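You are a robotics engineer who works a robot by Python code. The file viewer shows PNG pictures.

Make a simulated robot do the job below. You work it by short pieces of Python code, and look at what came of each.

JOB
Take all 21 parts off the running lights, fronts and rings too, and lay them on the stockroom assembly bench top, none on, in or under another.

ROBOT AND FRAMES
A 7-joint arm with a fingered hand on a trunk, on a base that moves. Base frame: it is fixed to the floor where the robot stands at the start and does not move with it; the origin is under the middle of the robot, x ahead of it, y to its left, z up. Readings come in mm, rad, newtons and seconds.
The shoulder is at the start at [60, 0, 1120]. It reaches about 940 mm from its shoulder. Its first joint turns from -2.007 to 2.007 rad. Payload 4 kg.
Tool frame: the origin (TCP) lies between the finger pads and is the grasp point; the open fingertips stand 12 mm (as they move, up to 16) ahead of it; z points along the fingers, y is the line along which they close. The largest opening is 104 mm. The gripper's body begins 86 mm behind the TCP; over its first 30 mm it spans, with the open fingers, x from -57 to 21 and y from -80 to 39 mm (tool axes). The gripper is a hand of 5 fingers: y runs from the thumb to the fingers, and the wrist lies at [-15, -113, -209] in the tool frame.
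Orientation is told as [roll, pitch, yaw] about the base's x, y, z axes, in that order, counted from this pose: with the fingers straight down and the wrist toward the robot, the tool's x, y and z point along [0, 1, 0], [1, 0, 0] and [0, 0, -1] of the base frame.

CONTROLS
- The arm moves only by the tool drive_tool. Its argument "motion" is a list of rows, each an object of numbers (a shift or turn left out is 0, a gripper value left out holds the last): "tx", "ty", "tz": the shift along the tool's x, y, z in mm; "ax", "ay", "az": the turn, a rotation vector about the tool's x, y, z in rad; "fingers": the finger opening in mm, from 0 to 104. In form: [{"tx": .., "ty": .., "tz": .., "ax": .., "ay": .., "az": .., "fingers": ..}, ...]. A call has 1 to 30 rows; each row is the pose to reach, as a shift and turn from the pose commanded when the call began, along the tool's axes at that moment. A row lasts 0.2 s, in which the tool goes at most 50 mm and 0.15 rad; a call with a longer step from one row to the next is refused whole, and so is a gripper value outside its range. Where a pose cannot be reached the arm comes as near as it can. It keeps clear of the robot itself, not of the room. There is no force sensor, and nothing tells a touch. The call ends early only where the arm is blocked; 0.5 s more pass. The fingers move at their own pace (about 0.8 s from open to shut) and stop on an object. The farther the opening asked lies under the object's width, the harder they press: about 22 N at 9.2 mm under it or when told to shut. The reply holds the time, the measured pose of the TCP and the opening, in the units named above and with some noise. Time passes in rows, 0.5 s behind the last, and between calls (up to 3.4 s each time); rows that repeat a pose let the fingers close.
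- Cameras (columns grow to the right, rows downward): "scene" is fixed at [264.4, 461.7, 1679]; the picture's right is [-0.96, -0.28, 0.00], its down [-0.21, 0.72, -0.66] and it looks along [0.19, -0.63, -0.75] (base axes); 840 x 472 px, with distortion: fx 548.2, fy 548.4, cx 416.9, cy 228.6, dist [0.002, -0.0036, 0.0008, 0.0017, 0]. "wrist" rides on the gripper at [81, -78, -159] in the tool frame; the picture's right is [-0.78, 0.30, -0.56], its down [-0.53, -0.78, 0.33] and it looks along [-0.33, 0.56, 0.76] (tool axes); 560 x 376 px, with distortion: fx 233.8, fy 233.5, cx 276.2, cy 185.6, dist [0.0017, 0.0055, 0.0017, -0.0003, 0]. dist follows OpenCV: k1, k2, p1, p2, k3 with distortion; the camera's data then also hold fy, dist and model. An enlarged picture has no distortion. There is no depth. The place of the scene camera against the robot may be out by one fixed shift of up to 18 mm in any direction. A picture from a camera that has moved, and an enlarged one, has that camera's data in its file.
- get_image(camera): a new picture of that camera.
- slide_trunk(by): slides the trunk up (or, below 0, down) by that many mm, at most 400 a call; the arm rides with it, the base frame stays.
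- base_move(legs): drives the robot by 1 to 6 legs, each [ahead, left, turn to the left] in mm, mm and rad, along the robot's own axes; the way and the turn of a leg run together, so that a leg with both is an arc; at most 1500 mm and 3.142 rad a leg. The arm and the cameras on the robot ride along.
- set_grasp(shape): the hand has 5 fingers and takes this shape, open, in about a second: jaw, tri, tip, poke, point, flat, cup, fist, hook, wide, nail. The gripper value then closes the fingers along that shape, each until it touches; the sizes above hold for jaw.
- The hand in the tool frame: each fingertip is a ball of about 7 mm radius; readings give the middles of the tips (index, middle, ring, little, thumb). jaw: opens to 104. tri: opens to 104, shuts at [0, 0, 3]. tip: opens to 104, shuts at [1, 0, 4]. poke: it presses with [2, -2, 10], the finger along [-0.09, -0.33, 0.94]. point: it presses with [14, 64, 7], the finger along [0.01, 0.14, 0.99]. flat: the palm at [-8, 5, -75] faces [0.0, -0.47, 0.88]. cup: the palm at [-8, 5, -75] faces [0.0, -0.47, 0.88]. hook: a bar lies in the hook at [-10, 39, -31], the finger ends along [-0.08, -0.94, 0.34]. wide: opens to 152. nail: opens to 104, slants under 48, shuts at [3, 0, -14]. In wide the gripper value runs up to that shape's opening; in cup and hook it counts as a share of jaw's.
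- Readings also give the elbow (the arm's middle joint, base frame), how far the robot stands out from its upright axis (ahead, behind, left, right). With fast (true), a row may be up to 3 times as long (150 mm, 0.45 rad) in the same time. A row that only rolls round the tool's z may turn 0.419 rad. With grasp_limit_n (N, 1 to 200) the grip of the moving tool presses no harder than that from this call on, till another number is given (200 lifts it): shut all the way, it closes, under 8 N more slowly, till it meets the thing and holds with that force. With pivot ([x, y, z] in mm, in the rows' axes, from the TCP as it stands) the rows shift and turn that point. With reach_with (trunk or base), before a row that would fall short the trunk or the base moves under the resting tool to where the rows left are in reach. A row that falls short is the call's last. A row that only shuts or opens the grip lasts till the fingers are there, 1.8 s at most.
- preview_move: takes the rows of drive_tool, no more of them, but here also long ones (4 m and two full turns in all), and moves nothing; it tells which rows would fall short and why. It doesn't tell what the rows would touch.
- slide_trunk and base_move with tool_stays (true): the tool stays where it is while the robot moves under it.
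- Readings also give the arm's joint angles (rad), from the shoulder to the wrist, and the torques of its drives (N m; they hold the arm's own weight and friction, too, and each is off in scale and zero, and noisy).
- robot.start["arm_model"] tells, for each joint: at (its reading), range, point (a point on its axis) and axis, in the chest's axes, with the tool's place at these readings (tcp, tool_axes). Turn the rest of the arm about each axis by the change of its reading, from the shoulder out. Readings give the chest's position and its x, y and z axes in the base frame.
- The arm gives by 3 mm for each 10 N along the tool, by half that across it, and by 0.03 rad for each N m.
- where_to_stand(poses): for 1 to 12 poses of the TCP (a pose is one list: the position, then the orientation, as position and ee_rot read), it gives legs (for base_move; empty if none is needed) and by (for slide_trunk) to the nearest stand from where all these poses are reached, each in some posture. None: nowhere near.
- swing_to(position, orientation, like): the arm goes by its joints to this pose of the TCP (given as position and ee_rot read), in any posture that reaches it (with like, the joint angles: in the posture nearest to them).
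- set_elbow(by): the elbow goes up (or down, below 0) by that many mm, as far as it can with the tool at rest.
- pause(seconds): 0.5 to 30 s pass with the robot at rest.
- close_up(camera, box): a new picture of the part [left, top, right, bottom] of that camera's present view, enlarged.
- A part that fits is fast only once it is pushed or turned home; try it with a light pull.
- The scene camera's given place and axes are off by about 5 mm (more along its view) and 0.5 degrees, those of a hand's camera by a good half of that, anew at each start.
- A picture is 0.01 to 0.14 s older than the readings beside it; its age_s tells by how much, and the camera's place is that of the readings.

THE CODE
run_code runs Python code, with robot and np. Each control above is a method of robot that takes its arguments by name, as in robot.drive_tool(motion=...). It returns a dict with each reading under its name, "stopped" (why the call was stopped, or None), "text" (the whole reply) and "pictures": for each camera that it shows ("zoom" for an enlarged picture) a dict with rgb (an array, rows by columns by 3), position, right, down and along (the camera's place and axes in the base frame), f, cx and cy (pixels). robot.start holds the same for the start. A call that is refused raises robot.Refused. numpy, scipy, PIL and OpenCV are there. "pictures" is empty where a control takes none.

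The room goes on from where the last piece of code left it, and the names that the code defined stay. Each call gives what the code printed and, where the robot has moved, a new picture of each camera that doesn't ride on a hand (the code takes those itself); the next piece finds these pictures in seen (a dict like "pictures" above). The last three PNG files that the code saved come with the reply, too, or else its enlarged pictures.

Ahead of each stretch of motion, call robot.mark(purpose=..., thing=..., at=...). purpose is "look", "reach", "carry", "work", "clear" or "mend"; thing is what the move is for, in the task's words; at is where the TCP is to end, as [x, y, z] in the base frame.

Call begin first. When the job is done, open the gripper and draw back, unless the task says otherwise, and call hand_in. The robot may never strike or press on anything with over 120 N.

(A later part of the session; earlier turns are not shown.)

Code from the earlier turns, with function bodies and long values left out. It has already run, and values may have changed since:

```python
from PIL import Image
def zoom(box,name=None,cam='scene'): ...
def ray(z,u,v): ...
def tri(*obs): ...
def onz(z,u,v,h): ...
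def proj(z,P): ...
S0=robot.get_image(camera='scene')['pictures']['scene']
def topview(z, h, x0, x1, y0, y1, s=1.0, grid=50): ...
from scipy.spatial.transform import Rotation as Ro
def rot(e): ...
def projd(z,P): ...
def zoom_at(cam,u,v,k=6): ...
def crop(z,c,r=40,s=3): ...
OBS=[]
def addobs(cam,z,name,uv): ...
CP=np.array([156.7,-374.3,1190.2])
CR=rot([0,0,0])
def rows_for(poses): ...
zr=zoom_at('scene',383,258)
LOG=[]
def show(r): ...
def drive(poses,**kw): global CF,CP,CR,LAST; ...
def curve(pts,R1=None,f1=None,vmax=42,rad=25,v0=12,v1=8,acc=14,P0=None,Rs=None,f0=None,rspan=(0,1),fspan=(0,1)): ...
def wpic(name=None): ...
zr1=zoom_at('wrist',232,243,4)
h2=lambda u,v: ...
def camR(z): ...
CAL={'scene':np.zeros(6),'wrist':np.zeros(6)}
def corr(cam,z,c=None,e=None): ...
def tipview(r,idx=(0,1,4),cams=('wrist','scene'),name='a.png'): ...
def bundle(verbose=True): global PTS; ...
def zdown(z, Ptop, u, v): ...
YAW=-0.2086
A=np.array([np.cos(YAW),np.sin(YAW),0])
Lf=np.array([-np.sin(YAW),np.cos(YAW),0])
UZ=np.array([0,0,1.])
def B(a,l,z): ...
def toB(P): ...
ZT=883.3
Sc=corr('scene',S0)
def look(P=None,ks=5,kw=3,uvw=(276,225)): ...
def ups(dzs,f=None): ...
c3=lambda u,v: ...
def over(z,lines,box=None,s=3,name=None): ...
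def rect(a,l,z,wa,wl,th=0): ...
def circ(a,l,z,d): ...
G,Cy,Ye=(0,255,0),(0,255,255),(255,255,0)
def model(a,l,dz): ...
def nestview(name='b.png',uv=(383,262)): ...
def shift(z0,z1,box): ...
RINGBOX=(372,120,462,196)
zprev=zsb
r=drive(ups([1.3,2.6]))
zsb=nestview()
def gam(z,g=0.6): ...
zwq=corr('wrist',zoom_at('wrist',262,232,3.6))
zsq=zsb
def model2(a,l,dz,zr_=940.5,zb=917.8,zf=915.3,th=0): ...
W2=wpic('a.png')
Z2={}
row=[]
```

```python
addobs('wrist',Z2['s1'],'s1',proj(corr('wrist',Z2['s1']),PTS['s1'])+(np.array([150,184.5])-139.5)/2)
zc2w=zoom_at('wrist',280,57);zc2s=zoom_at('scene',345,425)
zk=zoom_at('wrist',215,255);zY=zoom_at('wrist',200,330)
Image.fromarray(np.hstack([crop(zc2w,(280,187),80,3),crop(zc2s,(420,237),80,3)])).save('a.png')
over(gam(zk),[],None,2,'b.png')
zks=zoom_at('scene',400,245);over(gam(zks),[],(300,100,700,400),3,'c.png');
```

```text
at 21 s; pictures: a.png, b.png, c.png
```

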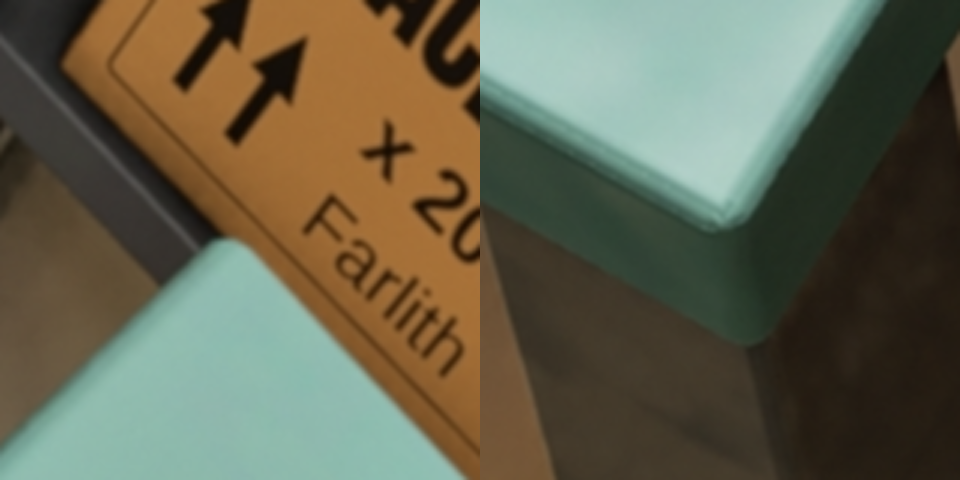

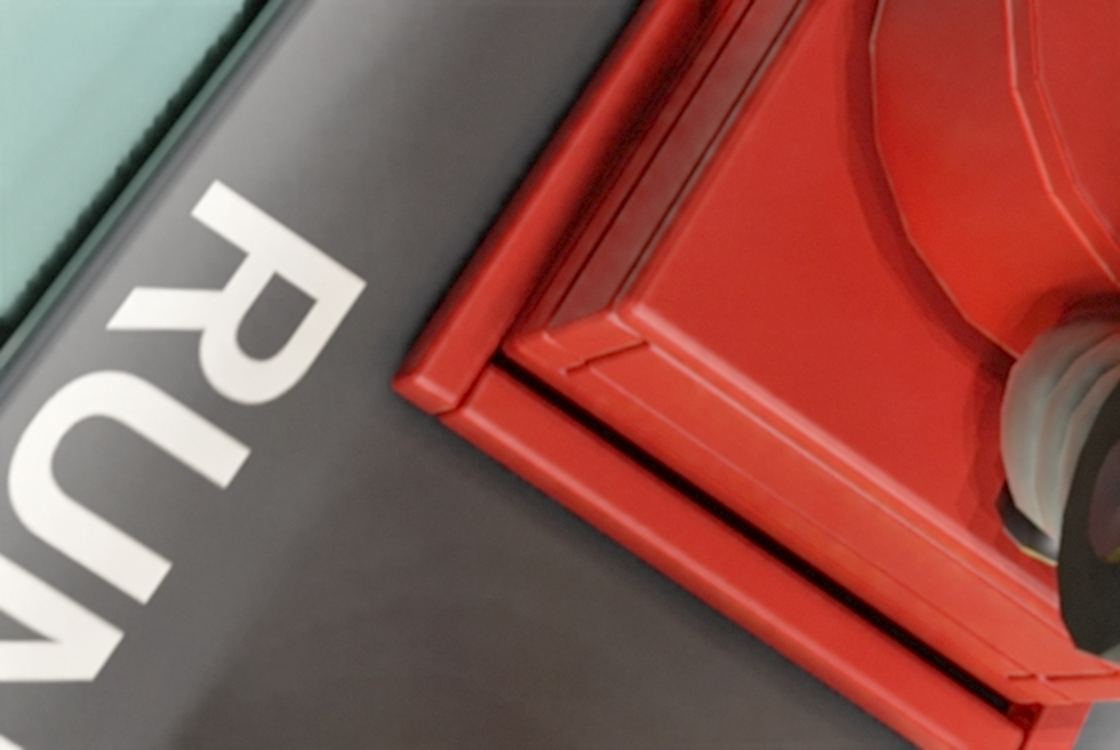

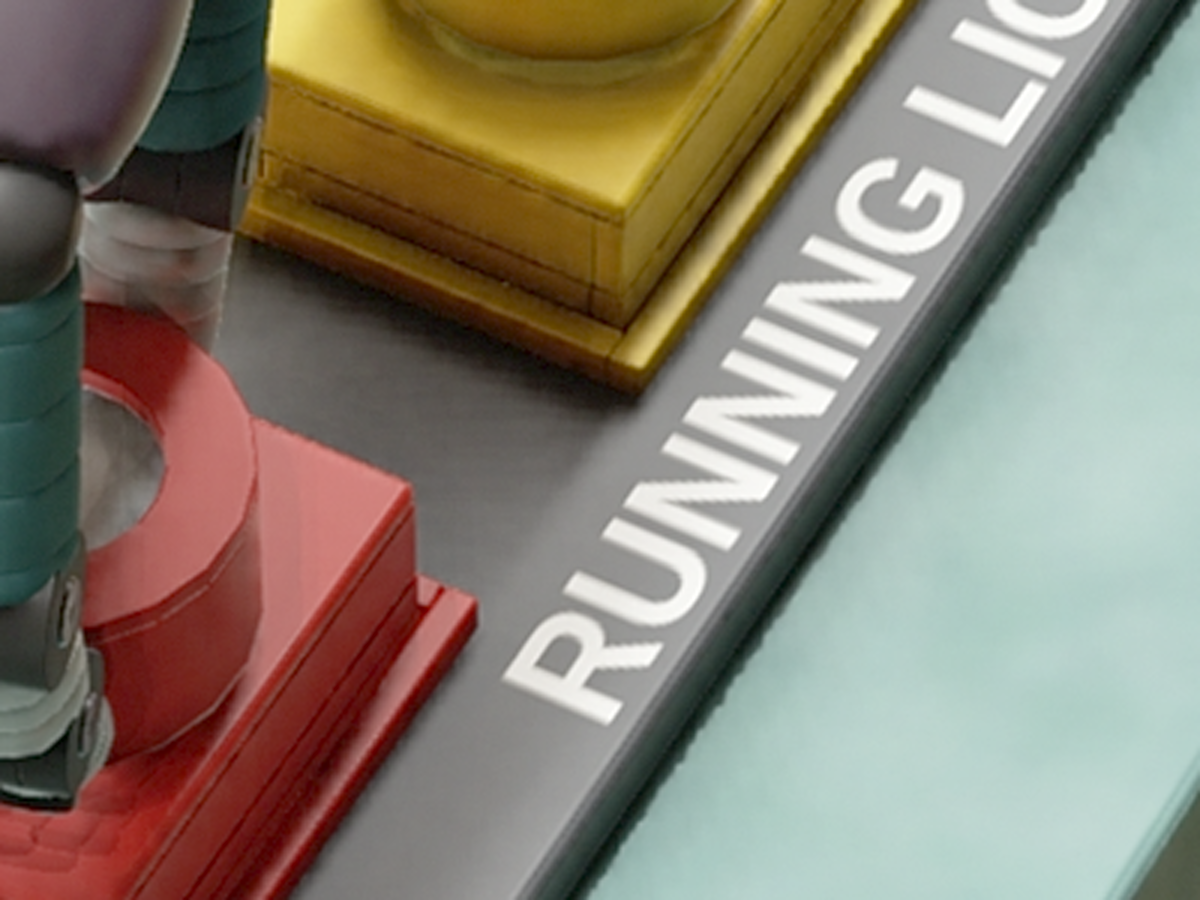

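```python
cs=lambda u,v:((u+.5)/3-.5+300,(v+.5)/3-.5+100)
for n,w,s in [('tR1',(367,283),(502,680)),('tR2',(216,180),(609,725)),('tR3',(107,329),(663,644)),('tU1',(250,451),(563,592)),('tU2',(145,604),(617,518))]:
    addobs('wrist',zk,n,h2(*w));addobs('scene',zks,n,cs(*s))
addobs('wrist',zr1,'tR1',h2(603,730))
OBS=[o for o in OBS if o[2] not in('fR1','fR2','kR1')]
GROUPS=[['s1','s2','s3'],['p1','p2','p3','p4'],['ringR','ringY','ringB'],['tR1','tR2','tR3','tU1','tU2']]
CAL_old={k:v.copy() for k,v in CAL.items()}
bundle()
for n in ('ringR','ringY','ringB','s1','s2','s3','p1','p3'): print(n,toB(PTS[n]))
```

```text
scene [  6.23   4.14 -20.18] [ 3.49 -0.5   1.03] wrist [0.31 2.04 2.1 ] [-2.59  3.77  0.32] sd [0.6  0.69 1.18] rms 0.25467954137341314 max 0.7485993538261464
p1 [ 372.52 -392.66  893.52] [1.03 0.87 1.4 ]
p2 [ 356.65 -466.85  893.49] [1.17 0.99 1.41]
p3 [ 552.41 -431.68  893.55] [1.32 1.   1.41]
p4 [ 536.64 -505.82  893.53] [1.45 1.11 1.42]
ringB [ 442.03 -313.63  939.08] [0.77 0.92 1.02]
ringR [487.61 -98.71 939.05] [0.57 0.67 1.02]
ringY [ 465.26 -206.09  939.08] [0.95 0.84 1.03]
s1 [470.52 -38.03 891.71] [0.56 0.66 1.01]
s2 [529.17 -50.54 891.8 ] [0.64 0.68 1.03]
s3 [ 401.38 -362.15  891.75] [0.87 0.83 1.02]
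tR1 [ 448.2  -123.93  891.34] [0.54 0.54 1.05]
tR2 [ 435.94 -121.31  891.31] [0.56 0.54 1.06]
tR3 [ 433.59 -132.73  891.36] [0.56 0.54 1.06]
tU1 [ 445.43 -136.66  891.32] [0.55 0.54 1.06]
tU2 [ 443.1  -147.42  891.37] [0.55 0.55 1.06]
ringR [  1.69  -0.68 939.05]
ringY [   2.06 -110.36  939.08]
ringB [   1.6  -220.37  939.08]
s1 [-27.6   55.15 891.71]
s2 [ 32.37  55.05 891.8 ]
s3 [ -28.12 -276.26  891.75]
p1 [ -50.03 -312.09  893.52]
p3 [ 134.04 -313.01  893.55]
at 21 s; pictures: none, as the robot has not moved
```

```python
O=np.array([487.6,-98.7,0]);Sc=corr('scene',S0)
ZP=891.3;ZRIM=896.0;ZF=913.8;ZRB=916.3;ZRT=939.05;ZT=881.5
def Ry(psi): return rot([0,0,YAW+psi])
def tilt(R,ax,ay=0): return R@Ro.from_rotvec([ax,ay,0]).as_matrix()
def model2(a,l,dz,th=0): return [(rect(a,l,ZF+dz,47.5,65,th),G),(circ(a,l,ZRT+dz,42.4),G),(circ(a,l,ZRT+dz,24.8),G),(circ(a,l,ZRB+dz,42.4),Ye),(rect(a*0,round(l/110)*110,ZRIM,57,75),Cy)]
robot.mark(purpose='work',thing='red ring',at=list(B(2,2,932)))
rows=[(B(0,0,933),Ry(1.6),None)]+[(B(0,0,931.5),Ry(p),None) for p in (1.47,1.33,1.19,1.05,0.91,0.785)]
R=Ry(0.785);ty=R[:,1]
# fingers' side (+y) rises with a negative turn about the tool's x (z points down)
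rows+=[(B(0,0,931.5)+ty*2,tilt(R,-0.015),None),(B(0,0,931.5)+ty*4,tilt(R,-0.03),None)]
print('y axis after tilt',tilt(R,-0.03)[:,1])
r=drive(rows);print(toB(r['position']),toB(CP),r['fingertips'],r['joint torques'])
zsb=nestview()
over(gam(zsb),model2(0,0,0),(260,80,590,400),3.3,'b.png')
z=zoom_at('wrist',276,225,3);Image.fromarray(z['rgb']).resize((1120,750),Image.BICUBIC).save('a.png')
```

```text
y axis after tilt [0.84 0.54 0.03]
t 23.0 pos [489.0, -96.7, 932.3] rot [0.002, -0.024, 0.576] gap 34.2 stopped None | cmd [490.95 -96.52 931.5 ]
[  0.96   2.25 932.3 ] [  2.83   2.83 931.5 ] [[7.8, 21.7, 4.2], [-9.4, 23.0, 4.0], [-24.5, -5.0, -65.6], [-37.0, -5.0, -69.6], [-0.4, -28.0, 3.4]] [0.19, -13.08, 6.61, -3.53, 0.76, -0.93, 0.18]
at 23 s; pictures: scene, b.png, a.png
```

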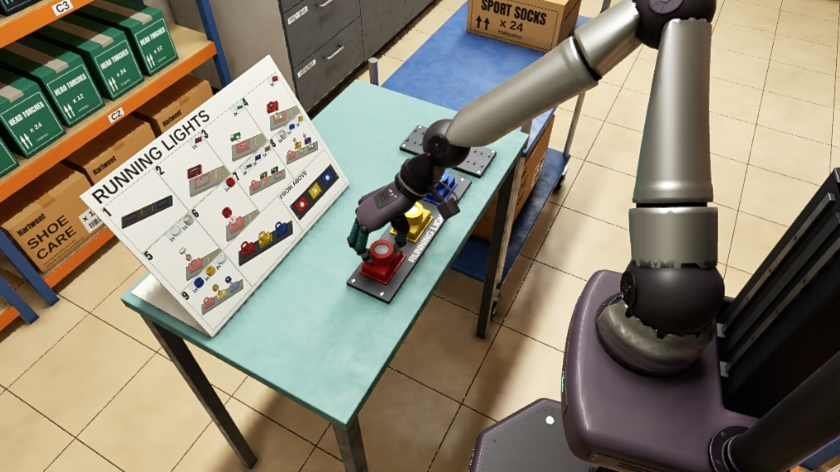

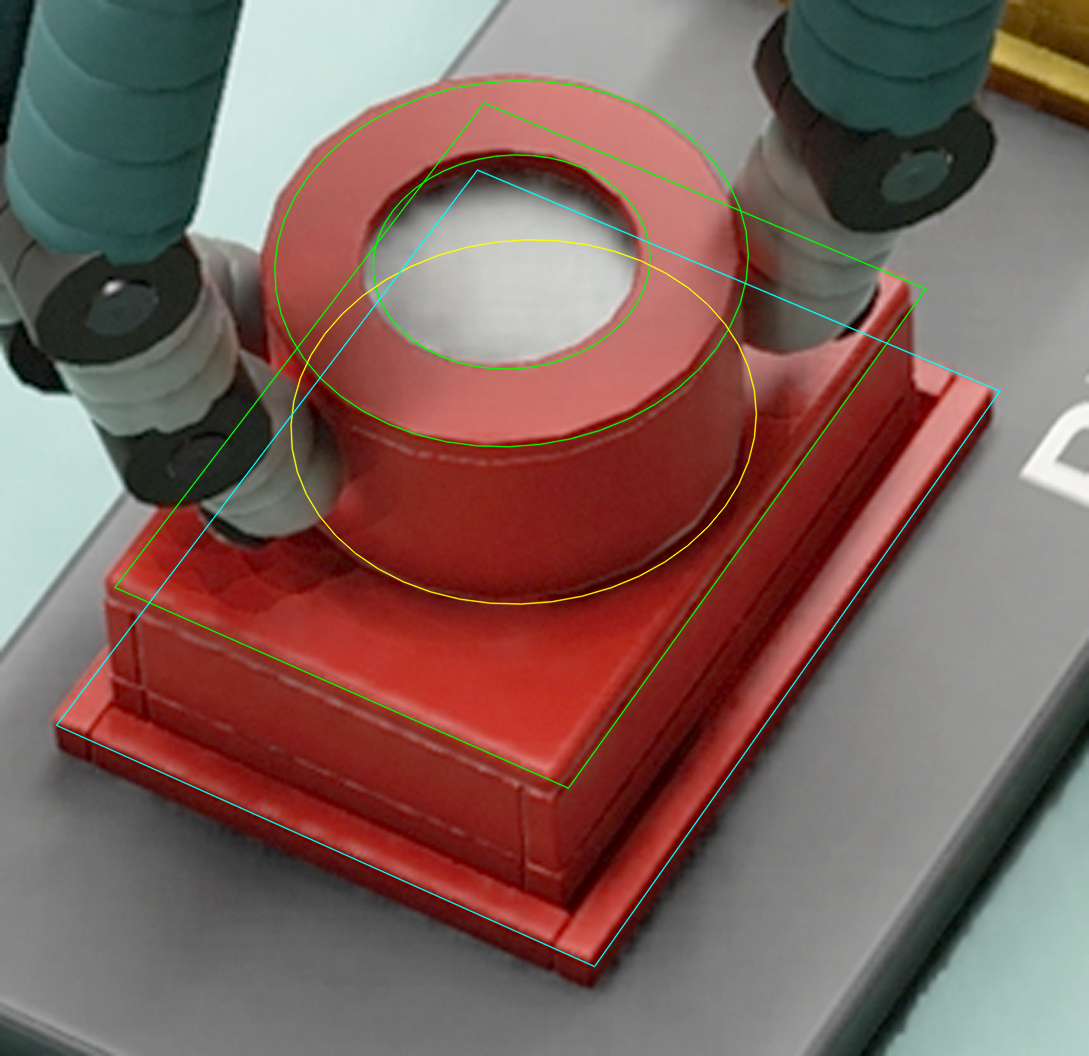

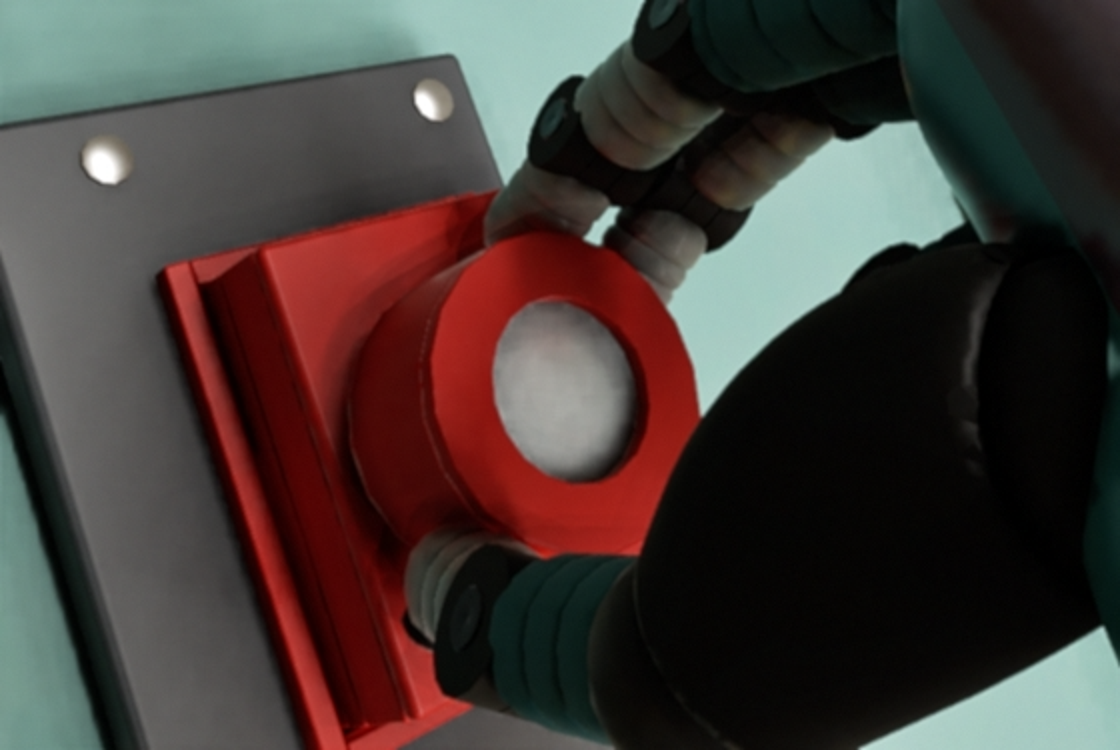

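```python
AM=robot.start['arm_model']
def jac(r):
    q=np.array(r['joint angles'])-np.array(AM['at']);Rc=np.array(r['chest axes']).T;pc=np.array(r['chest position'])
    Rr=np.eye(3);t=np.zeros(3);ax=[];pt=[]
    for i in range(7):
        a=Rr@np.array(AM['axis'][i]);p=Rr@np.array(AM['point'][i])+t;ax.append(a);pt.append(p)
        Q=Ro.from_rotvec(a/np.linalg.norm(a)*q[i]).as_matrix();Rr=Q@Rr;t=Q@(t-p)+p
    tcp=Rr@np.array(AM['tcp'])+t
    J=np.array([np.r_[Rc@np.cross(a,tcp-p)/1000,Rc@a] for a,p in zip(ax,pt)])
    return J,Rc@tcp+pc
def dforce(r1,r0):
    J,_=jac(r1);dt=np.array(r1['joint torques'])-np.array(r0['joint torques'])
    w=1/np.array([.8,.8,.6,.6,.12,.15,.06])
    F=np.linalg.lstsq(J[:,:3]*w[:,None],dt*w,rcond=None)[0]
    return np.array([F@A,F@Lf,F[2]])   # force the hand puts on things
rref=[l[2] for l in LOG if abs(l[2]['ee_rot'][2]-0.588)<0.003][0]
print('force now',dforce(LAST,rref),jac(LAST)[1])
zprev=zsb
P=B(0,0,931.5)
r=drive([(P+ty*5.5,tilt(R,-0.045),None),(P+ty*7,tilt(R,-0.06),None),(P+ty*7+UZ*1.5,tilt(R,-0.07),None),(P+ty*7+UZ*3,tilt(R,-0.08),None)])
print(toB(r['position']),toB(CP),r['fingertips'],r['joint torques'],'force',dforce(r,rref))
zsb=nestview()
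over(gam(zsb),model2(0.7,0,0),(260,80,590,400),3.3,'b.png')
z=zoom_at('wrist',276,225,3);Image.fromarray(z['rgb']).resize((1120,750),Image.BICUBIC).save('a.png')
```

```text
force now [2.93 1.51 2.61] [490.93 -96.53 931.83]
t 24.2 pos [490.8, -96.7, 932.0] rot [0.004, -0.069, 0.576] gap 34.4 stopped None | cmd [493.47 -94.88 934.5 ]
[  2.72   2.62 932.  ] [  4.95   4.95 934.5 ] [[7.8, 21.7, 4.2], [-8.9, 21.5, 4.1], [-24.5, -5.0, -65.6], [-37.0, -5.0, -69.6], [0.1, -28.5, 2.8]] [-1.01, -12.7, 9.23, -4.29, 0.89, -1.88, 0.17] force [8.05 4.89 2.4 ]
at 24 s; pictures: scene, b.png, a.png
```

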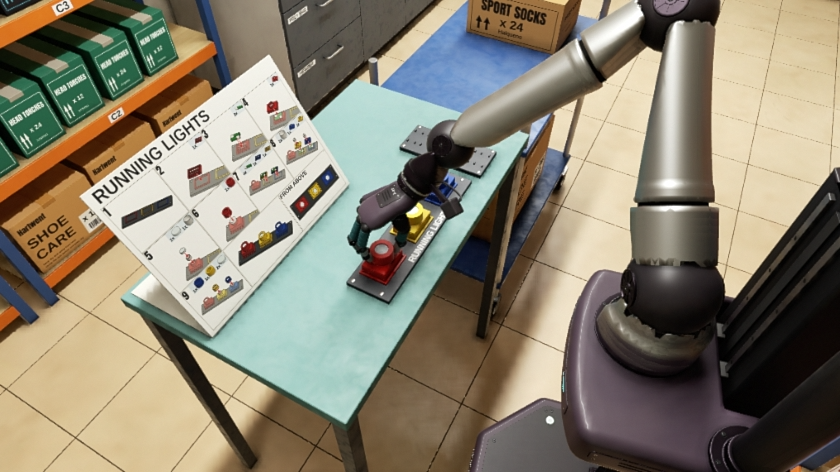

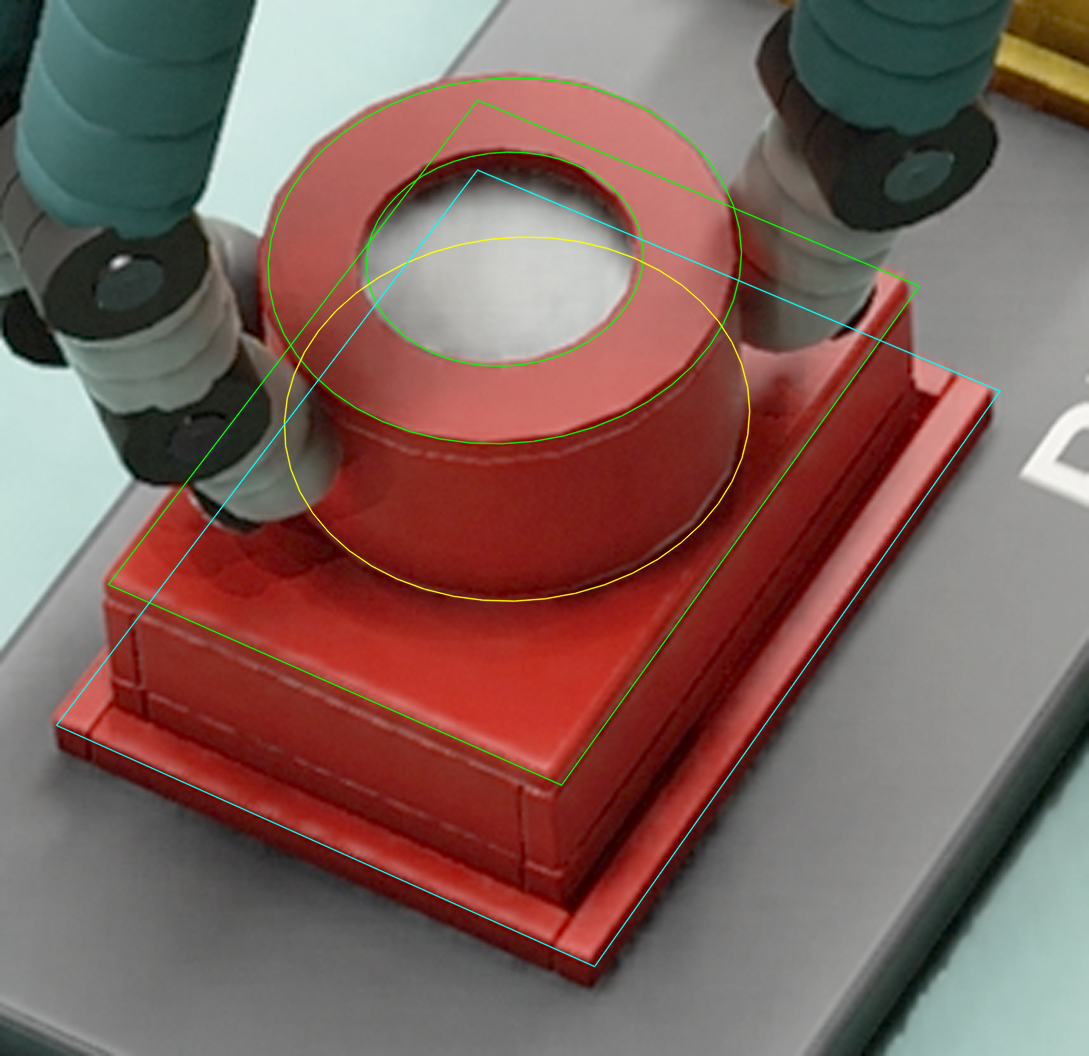

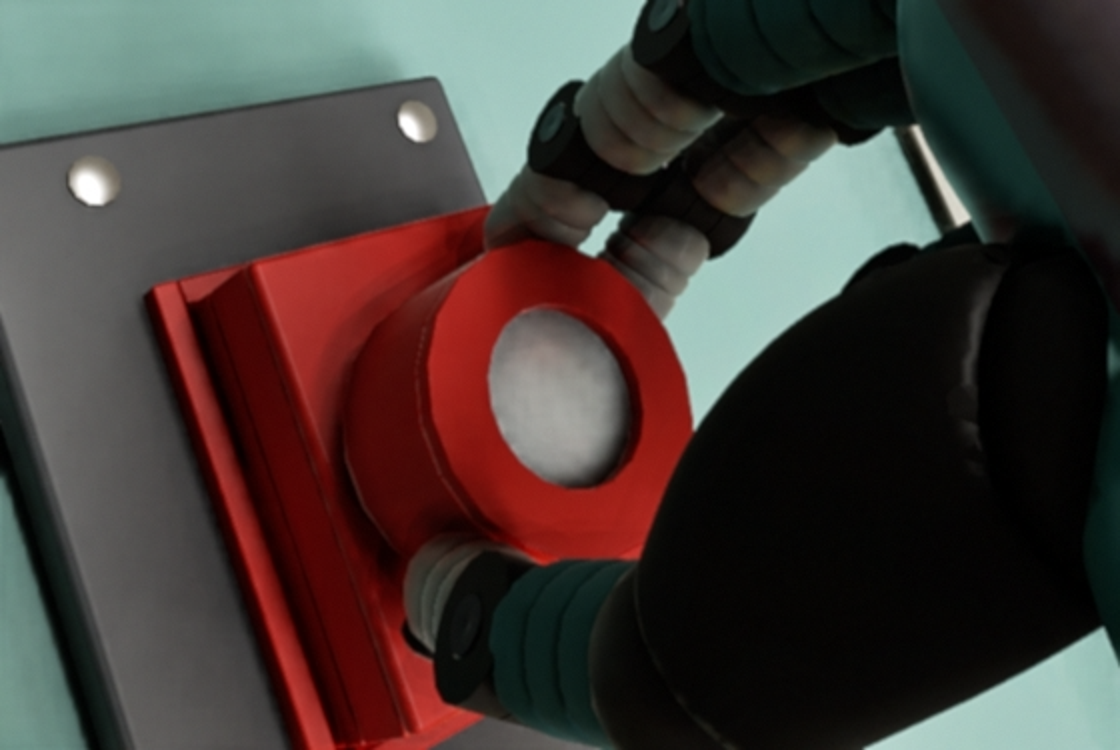

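```python
zprev=zsb
r=drive(ups([1.5,3]))
print(toB(r['position']),toB(CP),r['fingertips'],r['joint torques'],'force',dforce(r,rref))
zsb=nestview()
over(gam(zsb),model2(0.7,0,0),(260,80,590,400),3.3,'b.png')
print('ring',shift(zprev,zsb,RINGBOX),'front',shift(zprev,zsb,(405,310,450,335)),'front right',shift(zprev,zsb,(525,150,545,182)),'left',shift(zprev,zsb,(285,240,315,275)))
```

```text
t 25.1 pos [492.1, -97.0, 935.0] rot [0.002, -0.07, 0.576] gap 34.1 stopped None | cmd [493.47 -94.88 937.5 ]
[  4.05   2.6  935.  ] [  4.95   4.95 937.5 ] [[7.8, 21.7, 4.2], [-8.9, 23.5, 4.4], [-24.5, -5.0, -65.6], [-37.0, -5.0, -69.6], [-0.1, -27.3, 3.3]] [-0.34, -13.92, 8.69, -4.45, 0.96, -1.37, 0.23] force [3.92 2.4  7.2 ]
ring [-6.79 -4.05  0.91] front [-2.73 -4.06  0.91] front right [-3.15 -7.18  0.91] left [-1.08  0.24  0.73]
at 25 s; pictures: scene, b.png
```

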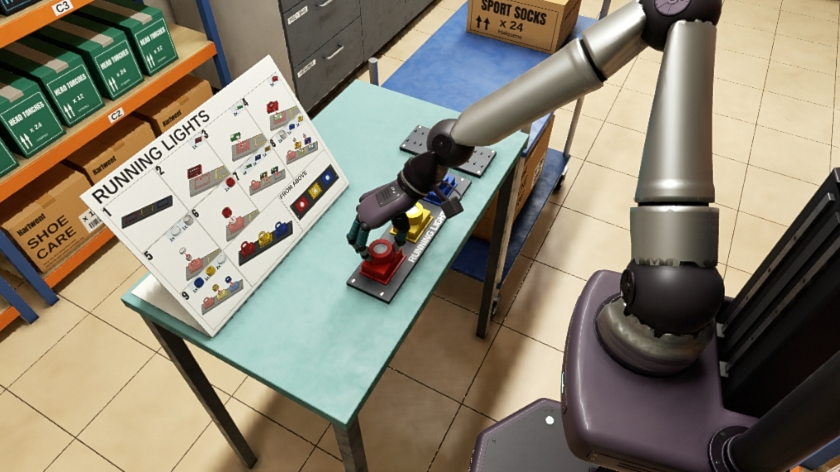

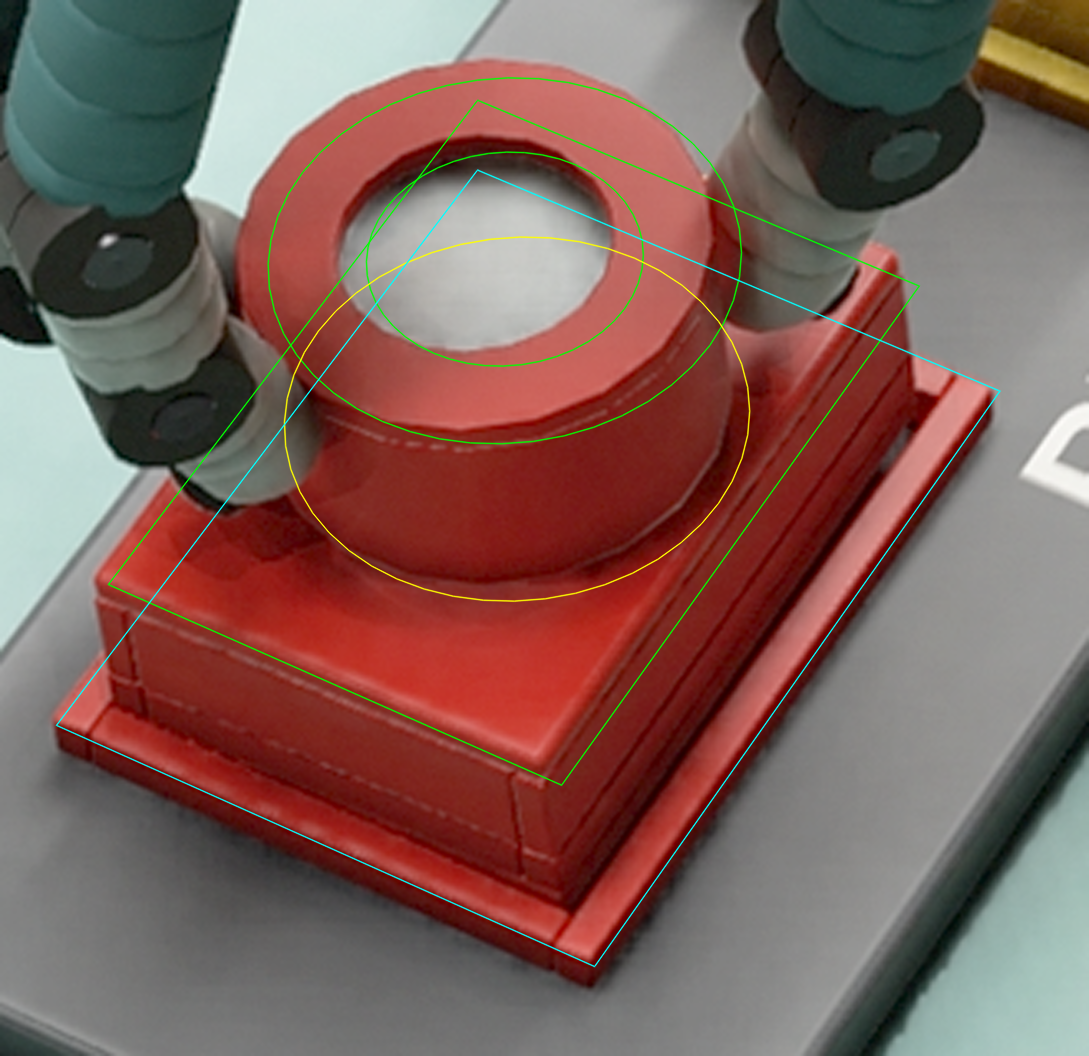

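```python
robot.mark(purpose='work',thing='red ring',at=list(B(0.5,0,924)))
P=B(0.5,0,931.5)
R2=tilt(Ry(1.1),-0.03)
r=drive([(P+ty*5+UZ*2,tilt(R,-0.06),None),(P+ty*2+UZ*0.5,tilt(R,-0.04),None),(P+UZ*0.5,tilt(R,-0.03),None),(P+UZ*0.5,tilt(R,-0.03),48)]
        +[(P-UZ*d,tilt(Ry(p),-0.03),None) for d,p in ((1,0.88),(3,0.99),(5.5,1.1),(7,1.1))])
rref=r
print(toB(r['position']),toB(CP),r['fingertips'],r['joint torques'])
zsb=nestview()
over(gam(zsb),model2(0.7,0,0),(260,80,590,400),3.3,'b.png')
z=zoom_at('wrist',276,225,3);Image.fromarray(z['rgb']).resize((1120,750),Image.BICUBIC).save('a.png')
```

```text
t 28.0 pos [487.2, -98.9, 926.5] rot [0.003, -0.028, 0.893] gap 48.8 stopped None | cmd [488.09 -98.8  924.5 ]
[ -0.35  -0.28 926.5 ] [  0.5  -0.  924.5] [[8.8, 30.8, 4.1], [-8.7, 31.6, 4.3], [-25.0, -6.9, -55.6], [-37.1, -8.8, -62.2], [0.6, -32.6, 4.0]] [0.68, -14.03, 4.76, -2.13, 0.4, -0.14, 0.09]
at 28 s; pictures: scene, b.png, a.png
```

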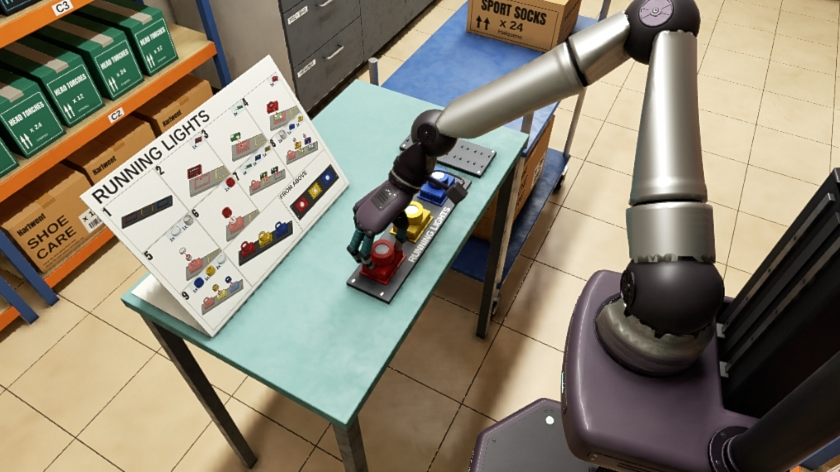

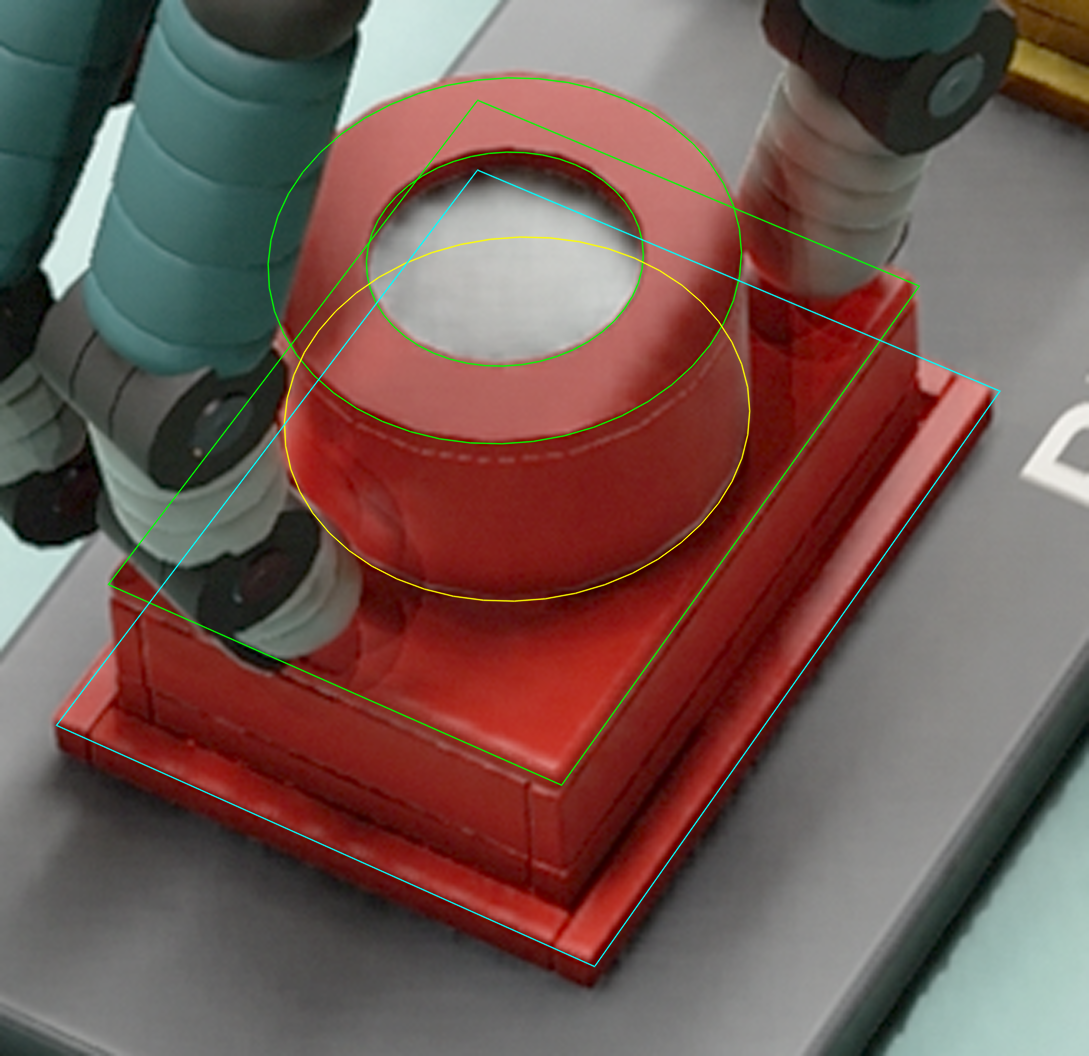

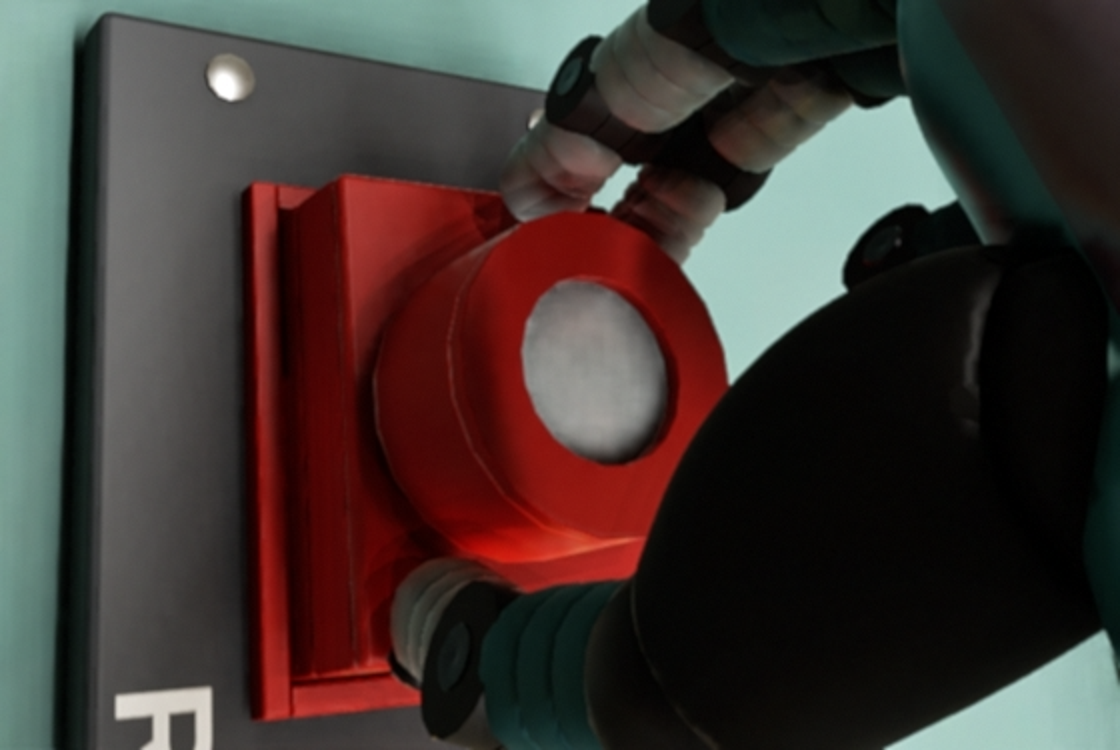

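```python
def rep(r): print('  at',toB(r['position']),'cmd',toB(CP),'tips',[r['fingertips'][i] for i in (0,1,4)],'F',dforce(r,rref))
r=drive([(CP+UZ*0.5,CR,0)]);rep(r)
r=drive(ups([-3,-6,-9,-11]));rep(r)
zprev=zsb;zsb=nestview()
over(gam(zsb),model2(0.7,0,0),(260,80,590,400),3.3,'b.png')
z=zoom_at('wrist',276,225,3);Image.fromarray(z['rgb']).resize((1120,750),Image.BICUBIC).save('a.png')
```

```text
t 29.7 pos [487.3, -98.8, 926.3] rot [0.003, -0.028, 0.893] gap 33.7 stopped None | cmd [488.09 -98.8  925.  ]
  at [ -0.27  -0.16 926.3 ] cmd [  0.5  -0.  925. ] tips [[9.0, 22.8, 3.2], [-9.3, 24.8, 3.7], [-0.2, -24.6, 2.0]] F [ 0.77  0.35 -0.82]
t 30.9 pos [488.1, -98.4, 925.6] rot [-0.001, -0.023, 0.892] gap 33.7 stopped None | cmd [488.09 -98.8  914.  ]
  at [  0.43   0.4  925.6 ] cmd [  0.5  -0.  914. ] tips [[9.0, 22.8, 3.2], [-8.8, 24.6, 2.2], [-0.7, -26.2, 2.6]] F [  2.65   2.44 -24.6 ]
at 31 s; pictures: scene, b.png, a.png
```

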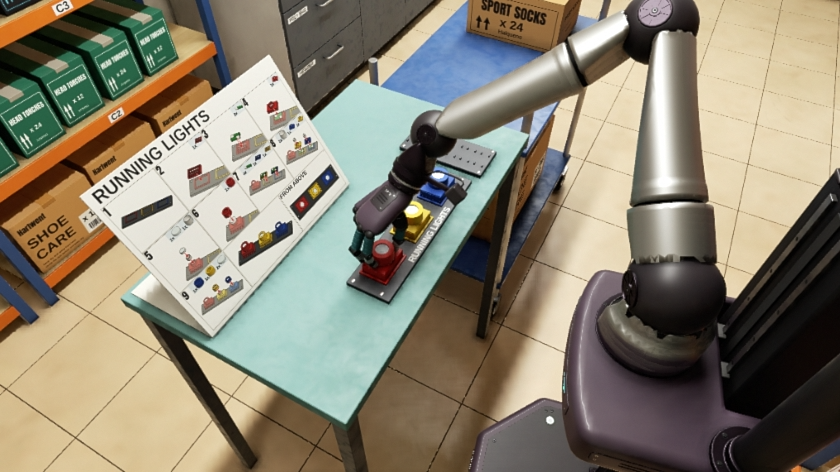

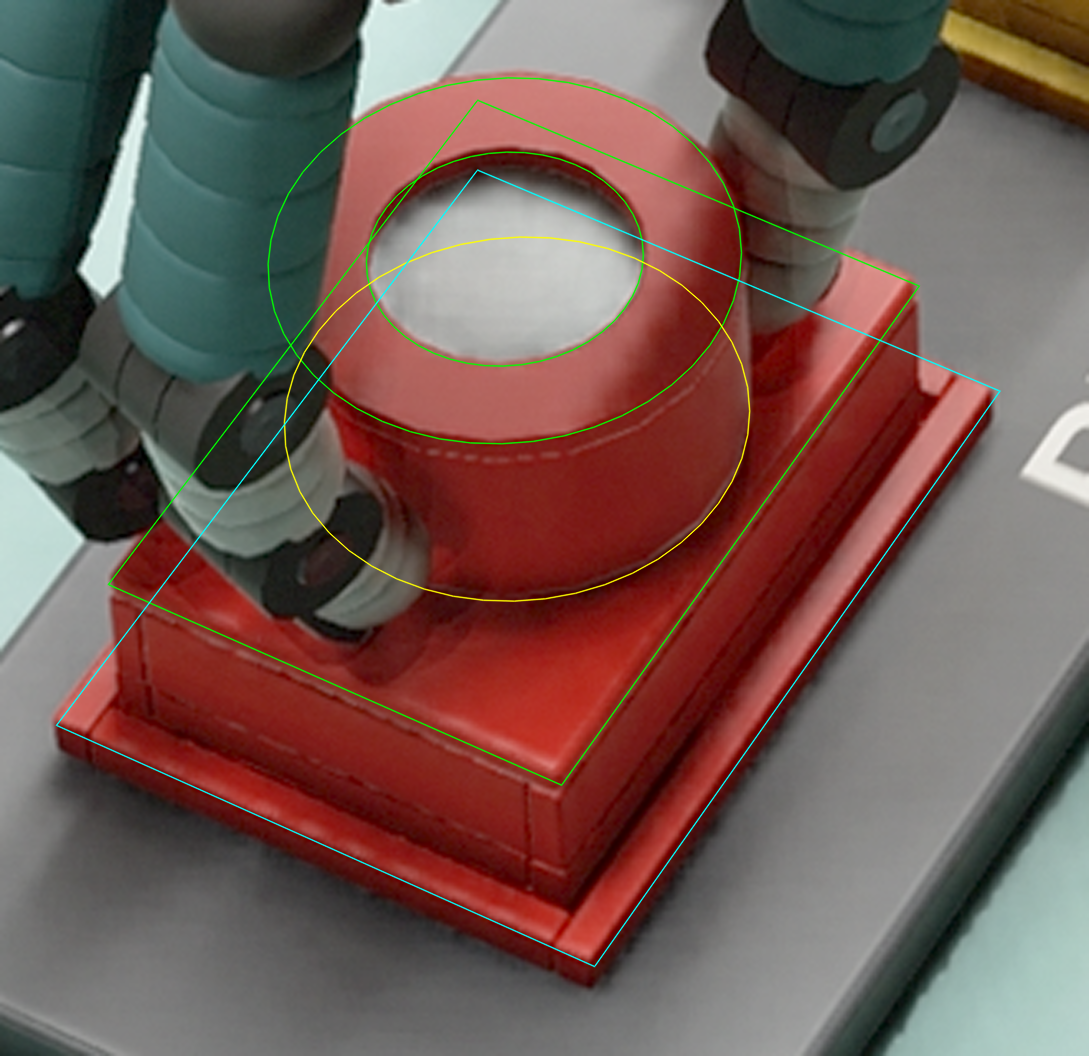

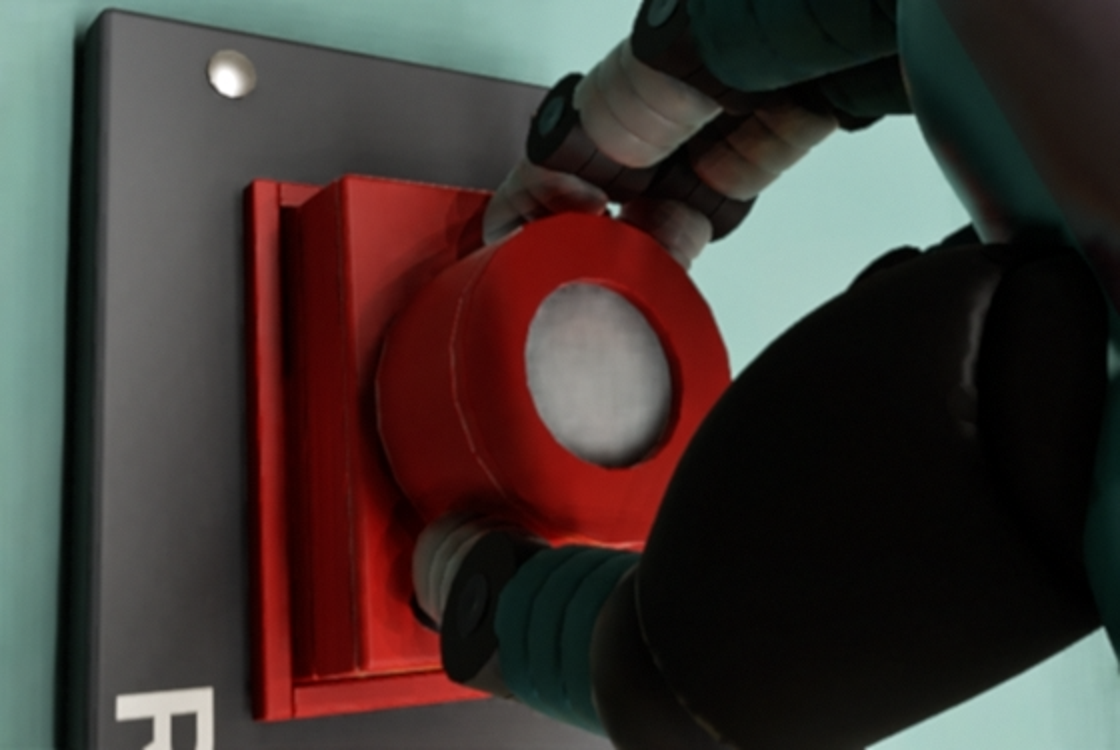

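```python
r=drive([(CP,CR,43)]);rep(r)
z=zoom_at('wrist',276,225,3);Image.fromarray(z['rgb']).resize((1120,750),Image.BICUBIC).save('c.png')
r=drive([(CP,CR,0)]);rep(r)
zprev=zsb;zsb=nestview()
print('ring',shift(zprev,zsb,(400,100,480,190)),'front',shift(zprev,zsb,(405,310,450,335)),'front right',shift(zprev,zsb,(525,150,545,182)))
over(gam(zsb),model2(0.7,0,0),(260,80,590,400),3.3,'b.png')
z=zoom_at('wrist',276,225,3);Image.fromarray(z['rgb']).resize((1120,750),Image.BICUBIC).save('a.png')
```

```text
t 32.2 pos [487.5, -98.6, 924.3] rot [0.0, -0.025, 0.892] gap 43.0 stopped None | cmd [488.09 -98.8  914.  ]
  at [ -0.12   0.08 924.3 ] cmd [  0.5  -0.  914. ] tips [[9.7, 26.0, 4.3], [-9.0, 28.0, 2.4], [0.8, -26.5, 0.6]] F [  2.4    1.5  -20.84]
t 33.0 pos [489.5, -96.6, 926.3] rot [0.0, -0.029, 0.889] gap 33.9 stopped None | cmd [488.09 -98.8  914.  ]
  at [  1.42   2.45 926.3 ] cmd [  0.5  -0.  914. ] tips [[10.1, 22.4, 6.2], [-8.2, 24.1, 4.8], [1.5, -29.1, 3.1]] F [ -0.44  -2.98 -24.9 ]
ring [0.45 0.22 0.93] front [0.25 0.16 0.94] front right [ 0.01 -0.19  0.99]
at 33 s; pictures: scene, c.png, b.png, a.png
```

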